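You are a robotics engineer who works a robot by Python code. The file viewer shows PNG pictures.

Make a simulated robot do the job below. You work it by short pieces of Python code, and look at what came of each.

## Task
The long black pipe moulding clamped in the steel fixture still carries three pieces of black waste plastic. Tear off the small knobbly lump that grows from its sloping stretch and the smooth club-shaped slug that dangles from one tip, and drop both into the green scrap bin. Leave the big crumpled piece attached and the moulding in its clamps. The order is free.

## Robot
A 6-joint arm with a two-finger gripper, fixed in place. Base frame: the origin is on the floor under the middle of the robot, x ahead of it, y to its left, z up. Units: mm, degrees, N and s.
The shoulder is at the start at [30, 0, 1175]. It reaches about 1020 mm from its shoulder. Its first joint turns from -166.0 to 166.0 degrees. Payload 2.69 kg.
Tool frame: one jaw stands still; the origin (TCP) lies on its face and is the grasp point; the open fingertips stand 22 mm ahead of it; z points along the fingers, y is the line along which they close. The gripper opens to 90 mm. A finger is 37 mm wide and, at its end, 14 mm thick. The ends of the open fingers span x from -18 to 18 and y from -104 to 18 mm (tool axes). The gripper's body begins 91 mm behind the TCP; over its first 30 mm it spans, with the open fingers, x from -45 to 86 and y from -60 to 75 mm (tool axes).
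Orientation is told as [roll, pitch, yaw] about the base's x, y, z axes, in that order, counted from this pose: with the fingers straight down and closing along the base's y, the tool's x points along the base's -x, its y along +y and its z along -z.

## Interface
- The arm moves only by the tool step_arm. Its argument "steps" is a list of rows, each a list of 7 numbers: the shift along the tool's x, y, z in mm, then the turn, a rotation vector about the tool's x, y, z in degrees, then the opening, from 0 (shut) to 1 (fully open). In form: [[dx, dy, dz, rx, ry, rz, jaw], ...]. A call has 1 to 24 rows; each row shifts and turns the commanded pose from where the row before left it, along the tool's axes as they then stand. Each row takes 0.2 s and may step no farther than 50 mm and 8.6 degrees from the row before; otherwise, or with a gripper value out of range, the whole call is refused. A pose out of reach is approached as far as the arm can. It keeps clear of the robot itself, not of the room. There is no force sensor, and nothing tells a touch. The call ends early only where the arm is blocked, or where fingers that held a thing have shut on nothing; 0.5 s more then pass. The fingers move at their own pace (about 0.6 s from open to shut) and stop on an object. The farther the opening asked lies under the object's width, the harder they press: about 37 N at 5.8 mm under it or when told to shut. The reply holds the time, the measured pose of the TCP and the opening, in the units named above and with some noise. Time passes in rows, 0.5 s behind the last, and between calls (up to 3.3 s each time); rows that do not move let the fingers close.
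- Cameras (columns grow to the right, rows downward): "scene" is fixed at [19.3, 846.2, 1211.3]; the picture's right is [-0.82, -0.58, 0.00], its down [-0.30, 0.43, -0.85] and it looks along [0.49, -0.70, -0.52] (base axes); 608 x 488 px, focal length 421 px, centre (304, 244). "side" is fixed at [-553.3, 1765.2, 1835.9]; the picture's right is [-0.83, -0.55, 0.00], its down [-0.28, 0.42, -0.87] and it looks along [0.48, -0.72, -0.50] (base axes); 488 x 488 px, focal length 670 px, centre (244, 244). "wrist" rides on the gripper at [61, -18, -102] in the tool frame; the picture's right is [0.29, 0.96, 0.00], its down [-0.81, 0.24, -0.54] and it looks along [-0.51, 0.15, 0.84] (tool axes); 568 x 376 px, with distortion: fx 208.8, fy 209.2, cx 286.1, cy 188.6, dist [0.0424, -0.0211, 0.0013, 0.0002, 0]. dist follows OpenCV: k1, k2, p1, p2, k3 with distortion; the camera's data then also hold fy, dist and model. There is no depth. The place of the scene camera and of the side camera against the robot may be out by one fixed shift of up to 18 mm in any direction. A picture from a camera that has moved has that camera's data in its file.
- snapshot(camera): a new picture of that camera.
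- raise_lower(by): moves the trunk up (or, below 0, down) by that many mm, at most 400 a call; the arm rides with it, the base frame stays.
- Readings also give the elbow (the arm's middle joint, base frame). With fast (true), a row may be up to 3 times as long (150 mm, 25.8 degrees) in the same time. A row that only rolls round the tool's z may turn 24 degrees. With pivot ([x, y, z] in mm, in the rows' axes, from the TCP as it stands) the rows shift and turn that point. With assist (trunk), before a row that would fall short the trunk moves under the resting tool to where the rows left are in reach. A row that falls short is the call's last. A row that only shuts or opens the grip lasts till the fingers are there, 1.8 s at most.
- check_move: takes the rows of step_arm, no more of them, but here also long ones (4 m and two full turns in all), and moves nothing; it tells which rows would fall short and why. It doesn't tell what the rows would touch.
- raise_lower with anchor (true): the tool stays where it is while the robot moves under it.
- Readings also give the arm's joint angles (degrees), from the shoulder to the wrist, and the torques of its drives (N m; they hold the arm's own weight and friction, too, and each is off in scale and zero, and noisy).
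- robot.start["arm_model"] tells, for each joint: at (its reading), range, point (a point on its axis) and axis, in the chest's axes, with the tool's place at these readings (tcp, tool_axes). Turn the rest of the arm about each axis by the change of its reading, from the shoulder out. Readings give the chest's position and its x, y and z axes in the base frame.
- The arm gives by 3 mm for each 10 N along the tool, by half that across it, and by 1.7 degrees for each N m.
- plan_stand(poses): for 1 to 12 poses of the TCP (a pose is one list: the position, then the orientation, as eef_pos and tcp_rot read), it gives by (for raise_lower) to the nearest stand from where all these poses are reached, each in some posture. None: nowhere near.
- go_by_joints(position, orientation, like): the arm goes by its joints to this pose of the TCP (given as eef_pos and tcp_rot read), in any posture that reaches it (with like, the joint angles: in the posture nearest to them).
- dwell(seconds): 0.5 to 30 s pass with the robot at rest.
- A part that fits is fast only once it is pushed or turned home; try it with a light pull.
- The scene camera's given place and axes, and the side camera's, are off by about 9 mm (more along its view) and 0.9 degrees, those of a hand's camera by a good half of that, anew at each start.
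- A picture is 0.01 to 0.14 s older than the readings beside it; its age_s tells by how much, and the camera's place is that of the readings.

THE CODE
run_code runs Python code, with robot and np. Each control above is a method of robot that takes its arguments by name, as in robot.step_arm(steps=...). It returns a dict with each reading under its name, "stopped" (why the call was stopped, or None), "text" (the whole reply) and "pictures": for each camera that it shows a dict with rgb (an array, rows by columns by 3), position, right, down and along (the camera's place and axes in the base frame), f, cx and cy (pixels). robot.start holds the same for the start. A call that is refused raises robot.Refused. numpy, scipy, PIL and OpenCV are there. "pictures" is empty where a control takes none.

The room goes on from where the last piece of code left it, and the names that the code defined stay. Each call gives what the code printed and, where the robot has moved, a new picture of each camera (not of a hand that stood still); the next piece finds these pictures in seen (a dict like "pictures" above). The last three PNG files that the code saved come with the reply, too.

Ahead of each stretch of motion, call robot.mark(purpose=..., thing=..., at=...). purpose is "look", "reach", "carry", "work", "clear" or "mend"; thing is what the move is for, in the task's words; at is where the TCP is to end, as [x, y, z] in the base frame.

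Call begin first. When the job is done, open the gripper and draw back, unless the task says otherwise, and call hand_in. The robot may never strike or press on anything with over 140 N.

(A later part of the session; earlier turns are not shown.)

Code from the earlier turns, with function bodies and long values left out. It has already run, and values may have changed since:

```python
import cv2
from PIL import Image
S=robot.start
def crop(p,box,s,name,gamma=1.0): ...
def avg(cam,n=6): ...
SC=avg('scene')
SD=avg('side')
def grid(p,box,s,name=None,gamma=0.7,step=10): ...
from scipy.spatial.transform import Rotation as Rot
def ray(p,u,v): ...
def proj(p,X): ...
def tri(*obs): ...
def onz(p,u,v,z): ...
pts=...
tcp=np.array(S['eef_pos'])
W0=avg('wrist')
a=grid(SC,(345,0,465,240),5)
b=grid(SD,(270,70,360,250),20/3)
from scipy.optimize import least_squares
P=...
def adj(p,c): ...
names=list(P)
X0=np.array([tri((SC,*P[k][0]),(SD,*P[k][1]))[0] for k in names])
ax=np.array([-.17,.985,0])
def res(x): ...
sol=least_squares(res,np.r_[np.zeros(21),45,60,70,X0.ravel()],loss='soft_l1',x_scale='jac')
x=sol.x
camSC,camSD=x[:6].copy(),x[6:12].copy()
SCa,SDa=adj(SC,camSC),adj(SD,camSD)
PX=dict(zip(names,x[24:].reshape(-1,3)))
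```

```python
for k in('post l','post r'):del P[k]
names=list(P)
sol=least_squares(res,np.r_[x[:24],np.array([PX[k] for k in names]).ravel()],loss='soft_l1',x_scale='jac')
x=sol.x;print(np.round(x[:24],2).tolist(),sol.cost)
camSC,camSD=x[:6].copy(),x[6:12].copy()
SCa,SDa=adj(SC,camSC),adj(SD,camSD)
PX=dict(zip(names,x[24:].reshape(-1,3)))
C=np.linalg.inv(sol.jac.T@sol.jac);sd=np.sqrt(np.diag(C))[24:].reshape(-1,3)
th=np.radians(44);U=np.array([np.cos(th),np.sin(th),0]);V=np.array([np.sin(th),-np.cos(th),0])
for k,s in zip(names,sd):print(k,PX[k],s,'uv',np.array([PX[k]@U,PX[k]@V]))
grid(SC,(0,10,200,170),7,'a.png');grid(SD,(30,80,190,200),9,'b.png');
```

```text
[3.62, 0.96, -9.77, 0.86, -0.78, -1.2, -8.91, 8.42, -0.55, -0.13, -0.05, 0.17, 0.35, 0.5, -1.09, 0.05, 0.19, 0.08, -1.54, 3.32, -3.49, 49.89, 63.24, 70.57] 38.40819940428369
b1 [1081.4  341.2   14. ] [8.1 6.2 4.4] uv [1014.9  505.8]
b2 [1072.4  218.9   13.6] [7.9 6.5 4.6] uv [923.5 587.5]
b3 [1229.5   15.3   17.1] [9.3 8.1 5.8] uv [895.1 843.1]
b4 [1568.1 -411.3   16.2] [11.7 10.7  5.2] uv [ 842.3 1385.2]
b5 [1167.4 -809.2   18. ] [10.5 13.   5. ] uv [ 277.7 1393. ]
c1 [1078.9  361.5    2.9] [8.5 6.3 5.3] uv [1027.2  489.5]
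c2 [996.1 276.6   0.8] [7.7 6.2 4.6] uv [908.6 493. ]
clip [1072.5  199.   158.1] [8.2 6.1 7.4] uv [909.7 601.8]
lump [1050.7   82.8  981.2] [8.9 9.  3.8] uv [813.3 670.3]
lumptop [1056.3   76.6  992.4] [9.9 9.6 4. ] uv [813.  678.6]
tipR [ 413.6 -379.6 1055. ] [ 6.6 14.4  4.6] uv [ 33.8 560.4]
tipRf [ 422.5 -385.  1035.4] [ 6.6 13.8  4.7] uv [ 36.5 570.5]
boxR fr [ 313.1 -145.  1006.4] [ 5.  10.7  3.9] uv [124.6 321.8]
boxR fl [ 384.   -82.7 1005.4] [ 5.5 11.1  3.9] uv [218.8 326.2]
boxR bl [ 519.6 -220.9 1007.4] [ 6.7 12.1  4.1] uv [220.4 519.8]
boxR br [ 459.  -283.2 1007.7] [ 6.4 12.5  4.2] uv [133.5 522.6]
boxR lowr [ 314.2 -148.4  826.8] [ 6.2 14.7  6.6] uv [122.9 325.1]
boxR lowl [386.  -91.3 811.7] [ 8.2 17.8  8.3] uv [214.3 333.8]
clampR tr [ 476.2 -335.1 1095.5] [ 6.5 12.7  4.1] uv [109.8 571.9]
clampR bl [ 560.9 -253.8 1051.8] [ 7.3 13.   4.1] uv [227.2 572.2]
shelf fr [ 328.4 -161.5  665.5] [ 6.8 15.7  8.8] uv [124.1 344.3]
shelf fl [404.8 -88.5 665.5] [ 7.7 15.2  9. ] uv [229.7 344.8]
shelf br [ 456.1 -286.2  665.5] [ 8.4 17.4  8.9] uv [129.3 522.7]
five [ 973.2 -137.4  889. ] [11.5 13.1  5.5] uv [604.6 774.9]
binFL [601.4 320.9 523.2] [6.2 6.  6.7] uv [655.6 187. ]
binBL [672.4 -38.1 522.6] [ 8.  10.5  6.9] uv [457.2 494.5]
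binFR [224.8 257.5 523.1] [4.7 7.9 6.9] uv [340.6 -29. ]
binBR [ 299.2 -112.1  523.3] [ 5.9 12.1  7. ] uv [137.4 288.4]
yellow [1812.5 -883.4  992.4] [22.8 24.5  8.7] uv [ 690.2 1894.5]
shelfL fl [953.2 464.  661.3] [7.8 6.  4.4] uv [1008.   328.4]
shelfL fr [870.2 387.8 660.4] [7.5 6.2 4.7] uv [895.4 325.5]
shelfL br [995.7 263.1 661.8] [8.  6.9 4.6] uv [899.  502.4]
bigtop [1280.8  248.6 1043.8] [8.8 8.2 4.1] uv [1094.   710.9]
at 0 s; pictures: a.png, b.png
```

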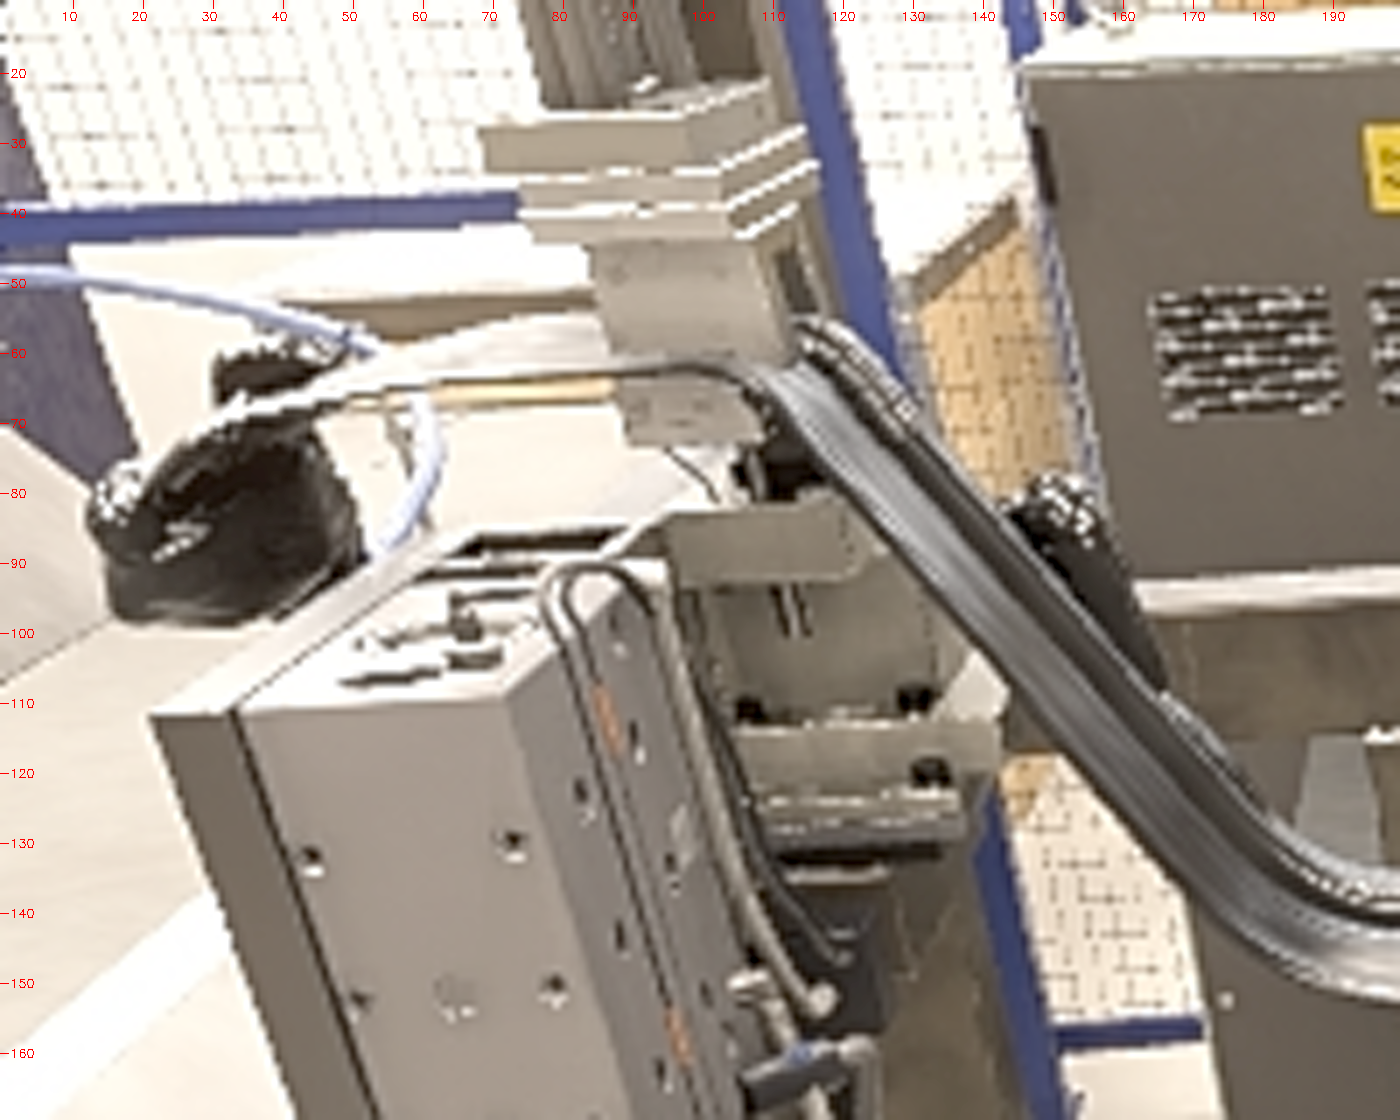

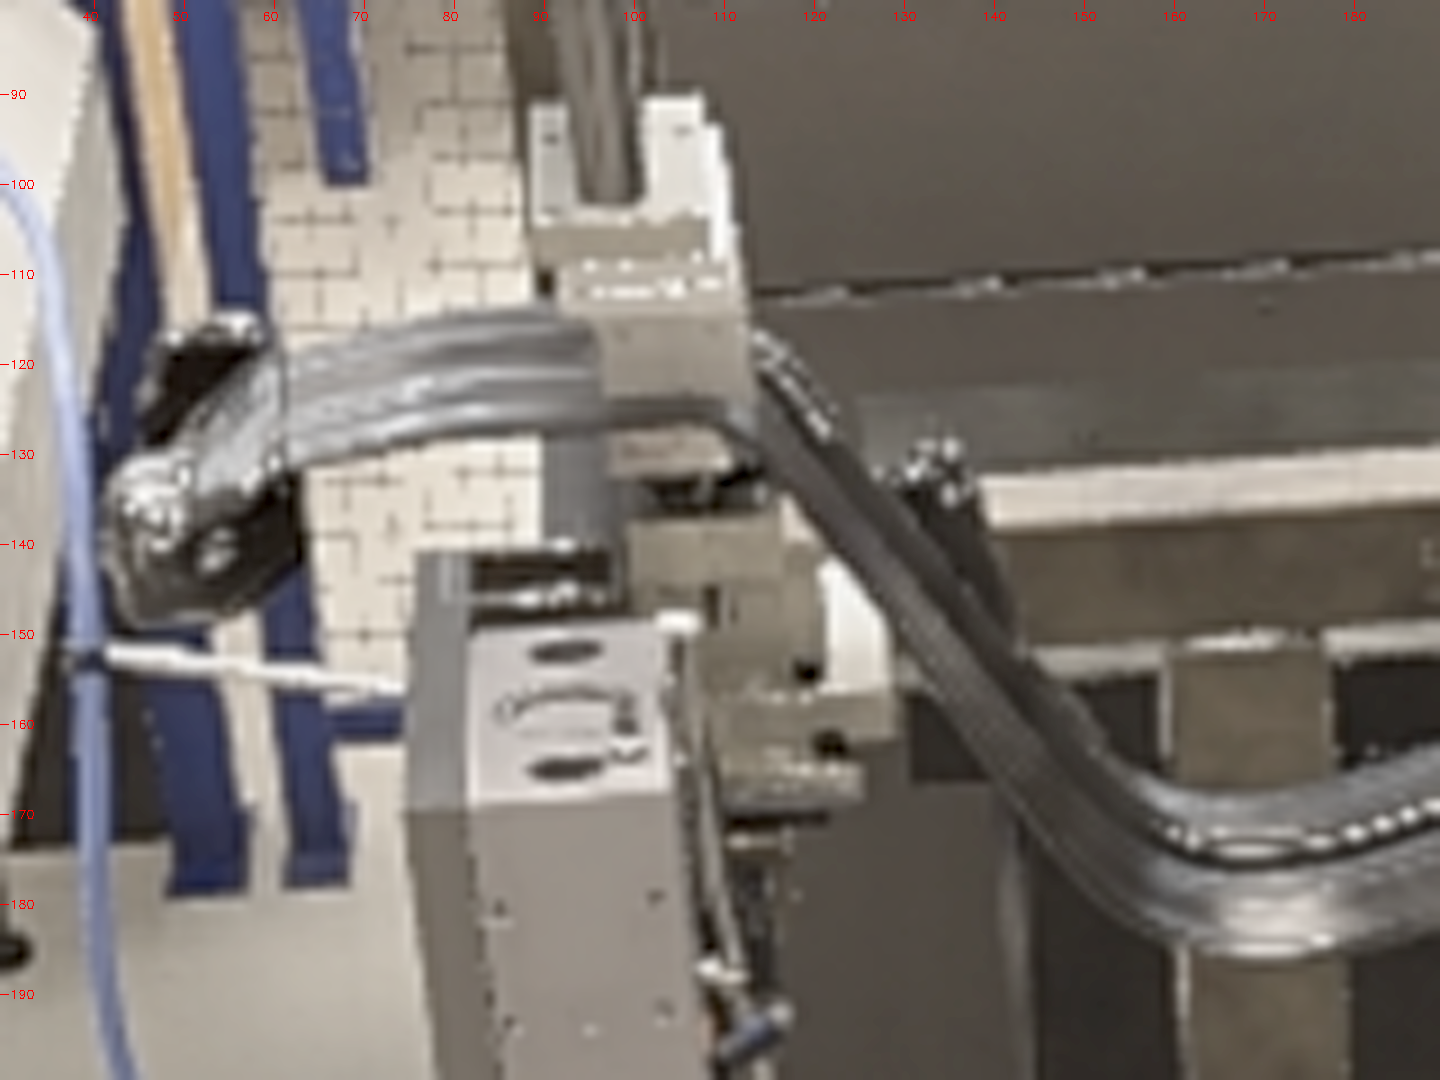

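```python
AM=S['arm_model'];R0=np.diag([-1.,1,-1])
def rpy2R(r):return Rot.from_euler('xyz',r,degrees=True).as_matrix()@R0
def R2rpy(R):return Rot.from_matrix(R@R0).as_euler('xyz',degrees=True)
def fk(q,st=S,full=False,dz=0):
    R=np.eye(3);t=np.zeros(3);pts=[]
    for i in range(7):
        p=np.array(AM['point'][i]);a=np.array(AM['axis'][i]);pts.append(R@p+t)
        if np.linalg.norm(a)<.5:continue
        Ri=Rot.from_rotvec(a/np.linalg.norm(a)*np.radians(q[i]-AM['at'][i])).as_matrix()
        t=t+R@(p-Ri@p);R=R@Ri
    Cx=np.array(st['chest axes']).T;c=np.array(st['chest position'])+[0,0,dz]
    T=c+Cx@(R@np.array(AM['tcp'])+t);Rt=Cx@R@np.array(AM['tool_axes']).T
    if full:return T,Rt,[c+Cx@p for p in pts]
    return T,Rt
idx=[0,1,3,4,5,6];lo=np.array(AM['range'])[idx,0];hi=np.array(AM['range'])[idx,1]
def ik(p,R,q0,st=S,dz=0):
    def f(y):
        q=np.zeros(7);q[idx]=y;T,Rt=fk(q,st,dz=dz)
        return np.r_[T-p,300*Rot.from_matrix(Rt.T@R).as_rotvec(),0.002*(y-np.array(q0)[idx])]
    s=least_squares(f,np.clip(np.array(q0,float)[idx],lo+.01,hi-.01),bounds=(lo,hi))
    q=np.zeros(7);q[idx]=s.x;return q,np.linalg.norm(s.fun[:6])
print(fk(S['joint angles'],full=True))
for q in ([0,90,0,2,0,0,0],[0,90,0,10,0,0,0],[0,85,0,15,0,-5,0],[0,85,0,20,0,-10,0]):
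    T,Rt,pp=fk(q,full=True);print(T,np.linalg.norm(pp[5]-pp[1]),np.linalg.norm(T-pp[5]))
for xx in(980,1000,1020,1030,1040,1050):
  for pit in(-89,-70,-55):
    print(xx,pit,robot.plan_stand(poses=[[xx,83,981,0,pit,4.6]])['text'][:150])
a=grid(SC,(250,20,380,130),6); b=grid(SD,(205,85,315,195),6)
Image.fromarray(np.hstack([a,b])).save('a.png')
```

```text
(array([531.5,  87.4, 810.6]), array([[-1., -0.,  0.],
       [-0.,  1.,  0.],
       [-0.,  0., -1.]]), [array([  30.3,    0.8, 1001.4]), array([  30.3,    0.8, 1174.6]), array([ 125.7,   17.3, 1248.3]), array([ 371.9,   59.9, 1388.9]), array([ 447.6,   73. , 1288.9]), array([ 530.6,   87.4, 1048.6]), array([530.9,  87.3, 978.6])])
[1049.4    1.1 1153.2] 781.3245537412101 238.00560088738698
[1045.9    1.1 1067.6] 783.9975497814584 238.00559837335064
[1050.6    1.1 1123.7] 783.731658725995 238.00559980758237
[1046.9    1.1 1091.1] 781.9762285637462 238.00559980314526
980 -89 by: -100.0
980 -70 by: -100.0
980 -55 by: None
1000 -89 by: -100.0
1000 -70 by: None
1000 -55 by: None
1020 -89 by: None
1020 -70 by: None
1020 -55 by: None
1030 -89 by: None
1030 -70 by: None
1030 -55 by: None
1040 -89 by: None
1040 -70 by: None
1040 -55 by: None
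1050 -89 by: None
1050 -70 by: None
1050 -55 by: None
at 0 s; pictures: scene, wrist, side, a.png
```

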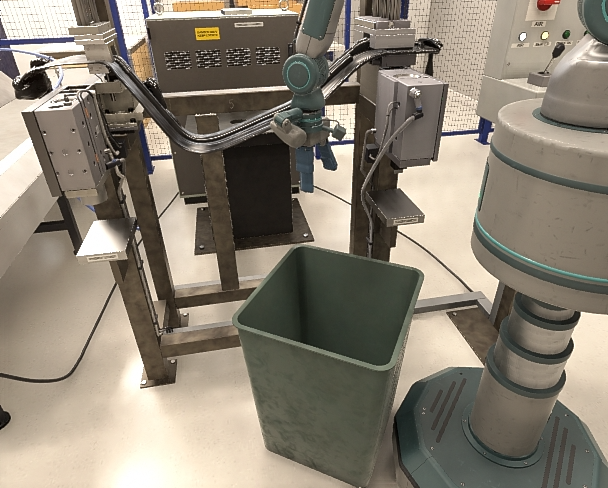

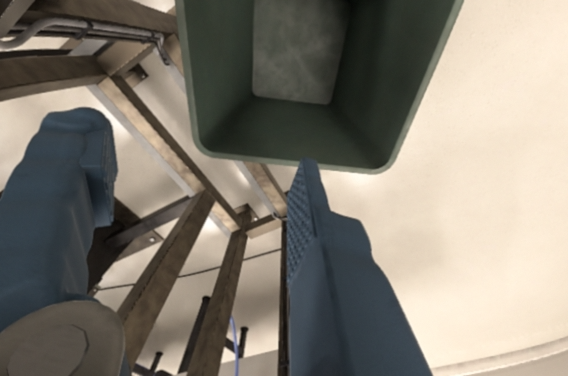

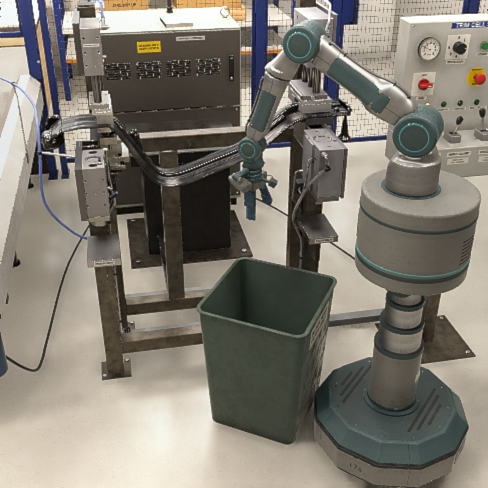

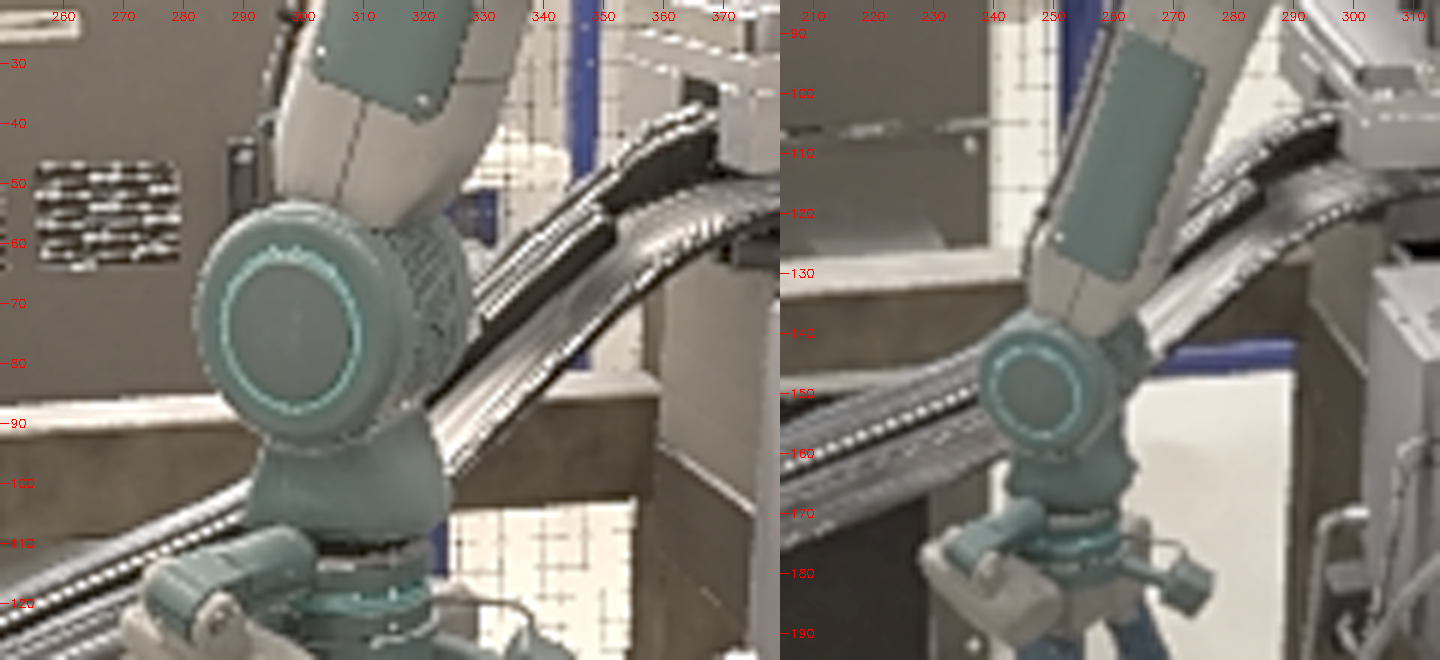

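```python
def uvz(X):X=np.array(X);return np.array([X@U,X@V,X[2]])
def B(u,v,z):return u*U+v*V+np.array([0,0,z])
# slug as vertical line
def f(y):
    r=[]
    for p,(a,b),z in zip([SCa,SCa,SDa,SDa,SDa],[(430.3,54),(428.6,70),(345,117),(344.2,130),(343.6,137.5)],y[2:]):
        r+=list(proj(p,[y[0],y[1],z])-(a,b))
    return r
s=least_squares(f,[450,-400,1020,980,1020,960,930]);print(s.x,s.fun,uvz([*s.x[:2],0]))
for v in (580,600,620,640,660):
    o,d=ray(SDa,343.6,137.5);X=o+d*(v-o@V)/(d@V);print(uvz(X),X,proj(SCa,X+[0,0,60]))
a=grid(SC,(440,0,608,160),4); b=grid(SD,(368,0,488,192),10/3)
Image.fromarray(np.hstack([a,b])).save('a.png')
for k,a,b in[('desk tl',(494,77),(392,131)),('desk bl',(476,111),(384.5,156)),('lampw',(522,35.5),(426.5,104)),('lampg',(565.5,33),(459.3,102.5)),('joy',(557.5,49),(459,119)),
 ('boxL fl',(21,111),(74.5,170)),('boxL fr',(71,109),(104,167.5)),('boxL br',(94,90),(107,148)),('clampL',(69,28),(88.5,105)),('clampL2',(97,26.5),(108,103.5)),('low',(202,152),(170,185.5)),('rib',(351,54),(283,115))]:
    X,e=tri((SCa,*a),(SDa,*b));print(k,X,e,uvz(X))
```

```text
[ 455.  -418.1 1025.5  983.4 1008.8  958.3  928.6] [ 0.2  0.  -0.2 -0.   0.1  0.  -0.1 -0.  -0.1 -0. ] [ 36.9 616.8   0. ]
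[ 49.3 580.  943.2] [ 438.4 -383.   943.2] [430.7  64.8]
[ 42.4 600.  935.3] [ 447.3 -402.2  935.3] [429.7  66.6]
[ 35.5 620.  927.3] [ 456.2 -421.4  927.3] [428.6  68.3]
[ 28.5 640.  919.4] [ 465.1 -440.6  919.4] [427.6  70. ]
[ 21.6 660.  911.5] [ 474.  -459.8  911.5] [426.7  71.6]
desk tl [ 286.4 -470.4  971.6] [1.8 1.8] [-120.7  537.3  971.6]
desk bl [ 315.4 -486.3  866.7] [4.7 4.7] [-110.9  568.9  866.7]
lampw [ 250.2 -651.1 1047. ] [20.5 20.5] [-272.3  642.2 1047. ]
lampg [ 149.1 -731.6 1049.8] [19. 19.] [-401.   629.8 1049.8]
joy [ 146.3 -715.8  999.9] [32.4 32.4] [-392.   616.5  999.9]
boxL fl [ 939.   474.1 1002.5] [1.5 1.5] [1004.8  311.2 1002.5]
boxL fr [ 878.3  408.5 1000.7] [0.2 0.2] [ 915.6  316.3 1000.7]
boxL br [ 973.8  295.3 1006.7] [0.2 0.2] [ 905.6  464.1 1006.7]
clampL [1079.7  254.8 1124.2] [1.3 1.3] [ 953.7  566.8 1124.2]
clampL2 [1030.4  214.3 1126.5] [0.1 0.1] [ 890.   561.6 1126.5]
low [894.2  80.1 809.8] [1.4 1.4] [698.9 563.5 809.8]
rib [ 610.  -232.3 1039.3] [2.3 2.3] [ 277.4  590.9 1039.3]
at 0 s; pictures: a.png
```

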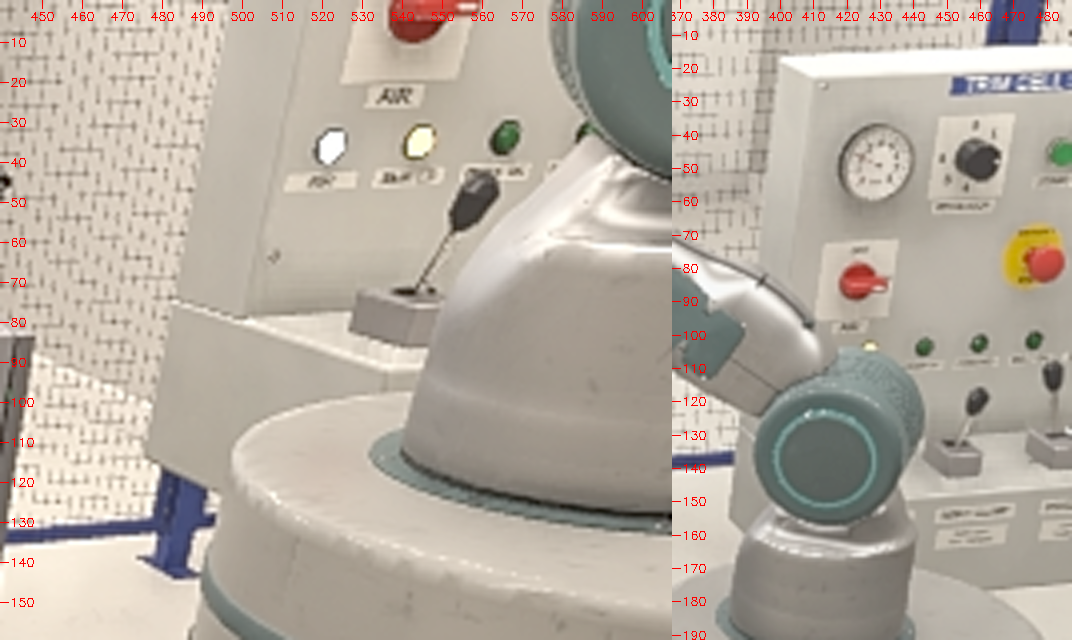

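```python
for k,a,b in[('lampy',(544.5,34.7),(426.3,104.3)),('lampg',(565.5,33.7),(442.5,103.5)),('joy',(558,49),(458.5,120)),('air',(538,23),(419.5,97.5)),('deskback',(482.5,75),(388,126.5)),('desk bl',(476,112.5),(384.5,157)),('joybox',(527.5,72),(443,133))]:
    X,e=tri((SCa,*a),(SDa,*b));print(k,X,e,uvz(X))
print(uvz(onz(SDa,445,149,900)),uvz(onz(SDa,487,146,900)),uvz(onz(SCa,535,91.5,900)))
for v in(560,600,650,700):
  for px in[(295,10),(336,15),(310,22)]:
    o,d=ray(SDa,*px);X=o+d*(v-o@V)/(d@V);print(px,uvz(X))
```

```text
lampy [ 193.6 -530.  1074.2] [0.4 0.4] [-229.   515.7 1074.2]
lampg [ 149.  -572.2 1074.2] [0. 0.] [-290.3  515.1 1074.2]
joy [ 143.2 -698.9 1001.8] [32.7 32.7] [-382.5  602.2 1001.8]
air [ 212.  -501.8 1103.3] [0.5 0.5] [-196.   508.2 1103.3]
deskback [ 331.1 -537.4  961.3] [0.2 0.2] [-135.1  616.6  961.3]
desk bl [ 314.8 -486.5  862.5] [4.4 4.4] [-111.5  568.7  862.5]
joybox [ 212.7 -749.   922.8] [37. 37.] [-367.3  686.5  922.8]
[-324.4  508.   900. ] [-493.3  508.5  900. ] [-335.4  634.4  900. ]
(295, 10) [ 257.6  560.  1407. ]
(336, 15) [ 116.3  560.  1386.4]
(310, 22) [ 204.7  560.  1366.9]
(295, 10) [ 247.3  600.  1399.3]
(336, 15) [ 103.5  600.  1378.3]
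(310, 22) [ 193.5  600.  1358.5]
(295, 10) [ 234.5  650.  1389.7]
(336, 15) [  87.6  650.  1368.2]
(310, 22) [ 179.5  650.  1348. ]
(295, 10) [ 221.7  700.  1380. ]
(336, 15) [  71.6  700.  1358.2]
(310, 22) [ 165.5  700.  1337.5]
at 0 s; pictures: none, as the robot has not moved
```

```python
def onplane(p,u,v,n,c):
    o,d=ray(p,u,v);n=np.array(n,float);return o+d*(c-o@n)/(d@n)
for nm,px,xo in[('hinge c',(280,121.5),0),('hinge near',(286.5,123),-18),('far ear',(270,121),20),('motor end',(296,147),0),('motor low',(283,139),20),('arm top',(285,110),0),('cam',(339,131),-65),('camlow',(340,140),-65),('movtip',(331,169),0),('movtip out',(337,164),-18),('mov hinge',(329,120),-20)]:
    print(nm,onplane(SCa,*px,[1,0,0],532+xo)-tcp)
for px in[(482.5,75),(500,78.5),(520,87.5),(535,91.5),(545,91),(528,83.5),(540,86)]:print(px,uvz(onz(SCa,*px,961)))
for px in[(445,149),(487,146),(453,141)]:print(px,uvz(onz(SDa,*px,961)))
a=grid(SC,(460,50,560,130),8); b=grid(SC,(260,95,350,175),8)
Image.fromarray(np.hstack([a,b])).save('a.png')
```

```text
hinge c [ -1.4 101.7 164.2]
hinge near [-19.4 104.7 164.5]
far ear [ 18.6 108.  163.9]
motor end [-1.4 50.4 97.6]
motor low [ 18.6  68.5 116.8]
arm top [ -1.4  83.8 182.5]
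cam [-66.4 -18.5 124. ]
camlow [-66.4 -23.9 102.9]
movtip [ -1.4 -96.9  -2.1]
movtip out [-19.4 -95.   15.3]
mov hinge [-21.4 -51.3 133.5]
(482.5, 75) [-136.4  619.   961. ]
(500, 78.5) [-155.2  557.8  961. ]
(520, 87.5) [-137.8  437.   961. ]
(535, 91.5) [-145.1  386.   961. ]
(545, 91) [-171.7  384.7  961. ]
(528, 83.5) [-187.   476.2  961. ]
(540, 86) [-196.9  440.   961. ]
(445, 149) [-249.3  366.2  961. ]
(487, 146) [-407.1  366.7  961. ]
(453, 141) [-310.6  433.   961. ]
at 0 s; pictures: a.png
```

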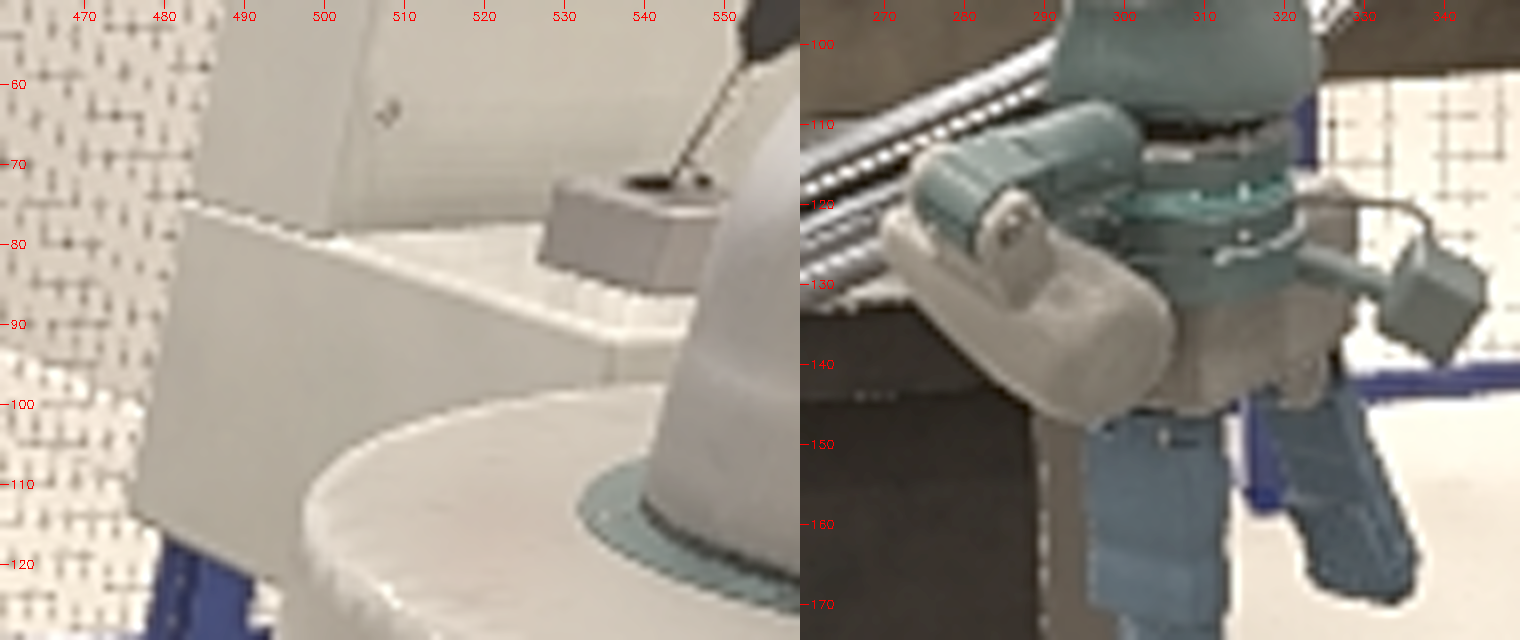

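```python
from scipy.interpolate import PchipInterpolator,CubicSpline
cur=dict(p=np.array(S['eef_pos']),R=rpy2R(S['tcp_rot']),st=S,jaw=1.0)
LOG=[]
def path(wps,step=40,rstep=7,jaw=None,n=None,ease=True):
    Pp=[cur['p']]+[np.array(w[0],float) for w in wps]
    Rs=[cur['R']]+[rpy2R(w[1]) if np.ndim(w[1])==1 else w[1] for w in wps]
    Rm=Rs[len(Rs)//2]
    rv=[Rot.from_matrix(Rm.T@R).as_rotvec() for R in Rs]
    d=[max(np.linalg.norm(Pp[i+1]-Pp[i])/step,np.degrees(Rot.from_matrix(Rs[i].T@Rs[i+1]).magnitude())/rstep,1e-3) for i in range(len(wps))]
    s=np.r_[0,np.cumsum(d)]
    sp=CubicSpline(s,np.c_[Pp,rv],bc_type='natural')
    if n is None:n=int(np.ceil(s[-1]+(1 if ease and s[-1]>2 else 0)))
    w=np.ones(n)
    if ease and n>3:w[0]=w[-1]=.5
    t=np.cumsum(w)/w.sum()
    j=cur['jaw'] if jaw is None else jaw
    return [(y[:3],Rm@Rot.from_rotvec(y[3:]).as_matrix(),j) for y in sp(t*s[-1])]
def rows(pl):
    p,R=cur['p'],cur['R'];o=[]
    for p2,R2,j in pl:
        o.append([*map(float,R.T@(p2-p)),*map(float,np.degrees(Rot.from_matrix(R.T@R2).as_rotvec())),float(j)]);p,R=p2,R2
    return o
def go(pl,**k):
    r=robot.step_arm(steps=rows(pl),**k)
    cur.update(p=pl[-1][0],R=pl[-1][1],jaw=pl[-1][2],st=r);LOG.append(r)
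    print(r['text']);print('err',np.array(r['eef_pos'])-cur['p'],np.degrees(Rot.from_matrix(cur['R'].T@rpy2R(r['tcp_rot'])).as_rotvec()),'uvz',uvz(r['eef_pos']))
    return r
BOX={'boxR':((122,225),(290,525),(805,1008)),'clampR':((105,235),(565,800),(1000,1420)),'postR':((120,230),(515,850),(0,1005)),'tip':((30,300),(560,690),(1030,1065)),
'desk':((-700,-135),(365,625),(850,962)),'panel':((-700,-135),(490,625),(850,1400)),'joy':((-700,-185),(410,500),(950,1080)),'boxL':((890,1010),(305,525),(780,1015)),'clampL':((880,960),(555,800),(990,1450)),'beam':((120,1000),(770,850),(850,925)),
'slope1':((300,400),(560,690),(900,1030)),'slope2':((400,550),(560,690),(830,950)),'slope3':((550,760),(560,690),(790,880))}
def handpts(j=1):
    L=[]
    for xx in(-18,18):
        for y,z in[(0,22),(16,22),(0,-40),(25,-40),(-90*j,22),(-90*j-14,22),(-45*j-40,-50)]:L.append((xx,y,z))
    for xx in(-28,28):
        for y,z in[(75,-91),(122,-155),(122,-180),(-65,-91),(-65,-140)]:L.append((xx,y,z))
    L+=[(-45,0,-91),(86,-35,-91),(86,0,-91),(86,-18,-140)]
    return np.array(L,float)
def bd(X,b):
    X=np.atleast_2d(X);Y=np.c_[X@U,X@V,X[:,2]];b=np.array(b)
    return np.linalg.norm(np.maximum(0,np.maximum(b[:,0]-Y,Y-b[:,1])),axis=1).min()
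def audit(pl,dz=0,chk=True):
    q=np.array(cur['st']['joint angles'])
    for p,R,j in pl:
        q,e=ik(p,R,q,cur['st'],dz);_,_,pp=fk(q,cur['st'],True,dz)
        H=p+handpts(j)@R.T
        A=np.array([pp[3]+(pp[5]-pp[3])*t for t in np.linspace(0,1,8)]+[pp[1]+(pp[3]-pp[1])*t for t in np.linspace(0,1,8)])
        h=min((bd(H,b),k) for k,b in BOX.items());a=min((bd(A,b)-60,k) for k,b in BOX.items())
        print(uvz(p).round(),R2rpy(R).round(),q[idx].round(),'e%.0f'%e,'hand %.0f %s'%h,'arm %.0f %s'%a)
    if chk:print(robot.check_move(steps=rows(pl))['text'])
pl=path([(B(410,380,990),[0,-20,-6]),(B(270,455,1085),[0,-36,-14]),(B(100,480,1085),[0,-43,-20]),(B(15,495,1020),[0,-50,-21])],jaw=.8,step=42)
audit(pl)
```

```text
[443. 315. 828.] [-0. -2. -1.] [ -9.  50. 109.  -1.  18.  11.] e0 hand 131 boxR arm 160 boxR
[441. 329. 869.] [-0. -6. -2.] [ -8.  45. 113.  -4.  17.  14.] e0 hand 125 boxR arm 161 boxR
[437. 343. 909.] [ -0. -10.  -3.] [ -7.  39. 115.  -7.  15.  16.] e0 hand 117 boxR arm 167 boxR
[429. 358. 947.] [ -0. -15.  -4.] [ -5.  34. 118. -10.  14.  19.] e0 hand 107 boxR arm 175 boxR
[415. 375. 981.] [  0. -19.  -6.] [ -3.  29. 121. -14.  12.  22.] e0 hand 97 boxR arm 183 boxR
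[ 395.  393. 1011.] [ -0. -23.  -7.] [ -0.  24. 124. -18.   9.  25.] e0 hand 88 boxR arm 188 boxR
[ 369.  411. 1036.] [ -0. -27.  -9.] [  3.  20. 127. -23.   7.  28.] e0 hand 71 boxR arm 189 clampR
[ 336.  429. 1057.] [ -0. -31. -11.] [  8.  17. 130. -28.   3.  31.] e0 hand 44 boxR arm 177 clampR
[ 300.  445. 1075.] [ -0. -34. -13.] [ 13.  13. 133. -95.  -0.  95.] e0 hand 38 boxR arm 171 clampR
[ 260.  458. 1088.] [  0. -37. -14.] [ 19.  10. 135. -49.  -3.  45.] e0 hand 37 tip arm 168 clampR
[ 218.  466. 1097.] [  0. -38. -16.] [ 25.   8. 138. -55.  -7.  48.] e0 hand 32 clampR arm 167 clampR
[ 176.  472. 1100.] [  0. -40. -18.] [ 32.   7. 140. -58. -10.  47.] e0 hand 28 clampR arm 168 clampR
[ 134.  476. 1096.] [  0. -41. -19.] [ 39.   7. 141. -58. -15.  42.] e0 hand 33 tip arm 173 clampR
[  96.  480. 1083.] [ -0. -43. -20.] [ 46.   9. 143. -55. -21.  34.] e0 hand 22 tip arm 164 panel
[  62.  486. 1062.] [ -0. -46. -21.] [ 52.  14. 144. -51. -29.  25.] e0 hand 27 tip arm 141 panel
[  30.  492. 1035.] [ -0. -49. -21.] [ 58.  20. 144. -49. -37.  16.] e0 hand 42 tip arm 123 panel
[  15.  495. 1020.] [  0. -50. -21.] [ 61.  24. 144. -49. -41.  12.] e0 hand 41 tip arm 114 joy
every row is in reach
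at 0 s; pictures: scene, wrist, side
```

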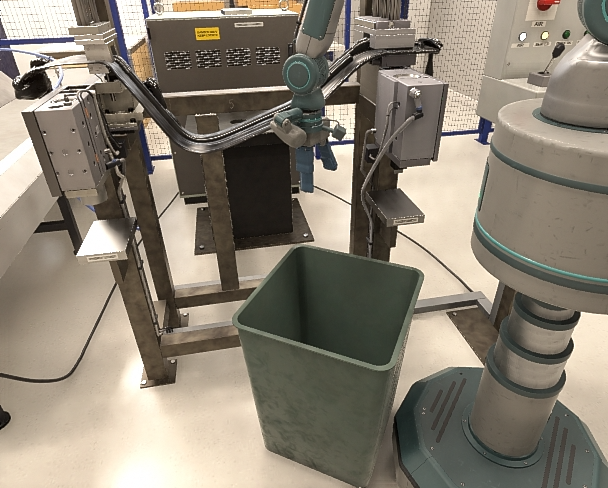

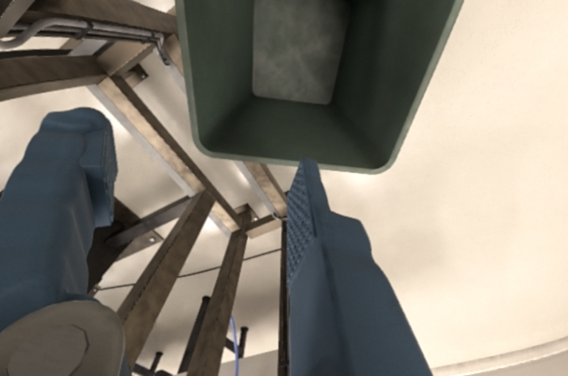

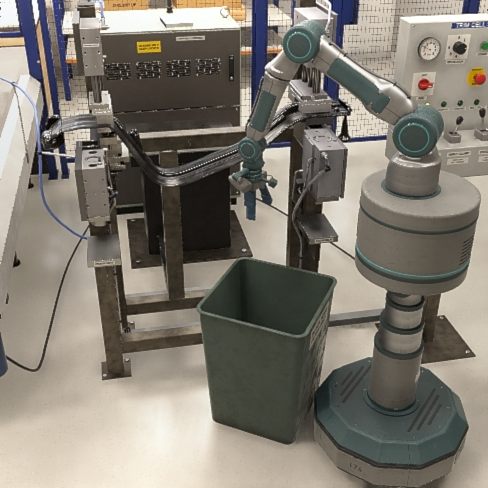

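```python
def az(p):return np.degrees(np.arctan2(p[1]-.8,p[0]-30.3))
w1,w2,w3=B(415,370,1000),B(270,440,1100),B(100,468,1095)
pl=path([(w1,[0,-20,az(w1)]),(w2,[0,-36,az(w2)]),(w3,[0,-42,-30]),(B(15,493,1020),[0,-50,-24])],jaw=.8,step=42)
audit(pl,chk=False)
```

```text
[444. 313. 828.] [ 0. -2.  1.] [ -9.  50. 109.  -1.  19.   9.] e0 hand 131 boxR arm 161 boxR
[444. 324. 869.] [ 0. -6.  2.] [ -8.  45. 112.  -1.  17.   7.] e0 hand 125 boxR arm 162 boxR
[441. 336. 909.] [  0. -10.   3.] [ -7.  39. 115.  -1.  16.   5.] e0 hand 117 boxR arm 169 boxR
[435. 348. 946.] [  0. -14.   3.] [ -6.  34. 118.  -1.  14.   3.] e0 hand 107 boxR arm 178 boxR
[424. 361. 981.] [  0. -18.   3.] [ -4.  29. 121.  -0.  13.   1.] e0 hand 99 boxR arm 187 boxR
[ 407.  376. 1012.] [ -0. -22.   2.] [ -1.  24. 123.   0.  11.  -0.] e0 hand 94 boxR arm 194 boxR
[ 383.  392. 1039.] [ -0. -26.  -1.] [  2.  20. 126.   0.   8.  -1.] e0 hand 89 slope1 arm 198 clampR
[ 354.  409. 1063.] [ -0. -29.  -5.] [  6.  16. 130.   0.   6.  -1.] e0 hand 67 boxR arm 189 clampR
[ 320.  424. 1081.] [ -0. -33.  -9.] [ 10.  12. 132.   1.   3.  -1.] e0 hand 52 boxR arm 185 clampR
[ 282.  437. 1096.] [ -0. -35. -14.] [ 14.   9. 135.   1.   1.  -1.] e0 hand 59 tip arm 185 clampR
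[ 242.  446. 1107.] [  0. -37. -19.] [ 19.   6. 138.   1.  -1.  -1.] e0 hand 55 clampR arm 187 clampR
[ 201.  453. 1112.] [  0. -39. -23.] [ 24.   4. 140.  -7.  -2.   7.] e0 hand 53 clampR arm 188 clampR
[ 160.  459. 1112.] [  0. -40. -27.] [ 29.   3. 142. -18.  -5.  16.] e0 hand 55 clampR arm 190 clampR
[ 122.  464. 1104.] [ -0. -41. -29.] [ 35.   3. 144. -26.  -9.  21.] e0 hand 56 tip arm 192 clampR
[  87.  471. 1088.] [  0. -43. -30.] [ 42.   6. 146. -31. -16.  21.] e0 hand 46 tip arm 189 panel
[  56.  479. 1064.] [  0. -45. -28.] [ 49.  12. 146. -36. -26.  18.] e0 hand 46 tip arm 162 panel
[  29.  488. 1035.] [  0. -48. -26.] [ 57.  19. 146. -41. -36.  13.] e0 hand 45 tip arm 137 panel
[  15.  493. 1020.] [ -0. -50. -24.] [ 60.  23. 145. -44. -41.  11.] e0 hand 42 tip arm 123 joy
at 0 s; pictures: none, as the robot has not moved
```

```python
robot.mark(purpose='reach',thing='smooth club-shaped slug',at=[463,-400,935])
r=go(pl[:9])
SC1,SD1,W1=avg('scene'),avg('side'),avg('wrist')
grid(W1,(0,0,568,376),2.7,'a.png',step=20)
grid(SC1,(120,0,460,170),4.5,'b.png');grid(SD1,(110,60,370,200),6,'c.png');
```

```text
time_s: 3.0
eef_pos: [524.6, -84.2, 1081.0]
tcp_rot: [-0.2, -32.6, -9.0]
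opening: 71.8
joint angles: [9.8, 11.5, 0.0, 132.7, 4.4, 3.0, -5.1]
joint torques: [1.08, -14.23, -0.42, -10.86, -0.14, -0.67, 0.29]
elbow: [147.3, -22.3, 1562.1]
joints allow a turn about the tool's z of: [190.0, -180.0]
trunk travel left (down, up): [-243.0, 297.0]
chest position: [1.8, -1.3, 1175.0]
chest axes: [[1.0, 0.0, -0.0022], [0.0, 1.0, 0.0003], [0.0022, -0.0003, 1.0]]
err [ 0.1 -1.7 -0.5] [-0.1  0.  -0. ] uvz [ 318.9  425.  1081. ]
at 3 s; pictures: scene, wrist, side, a.png, b.png, c.png
```

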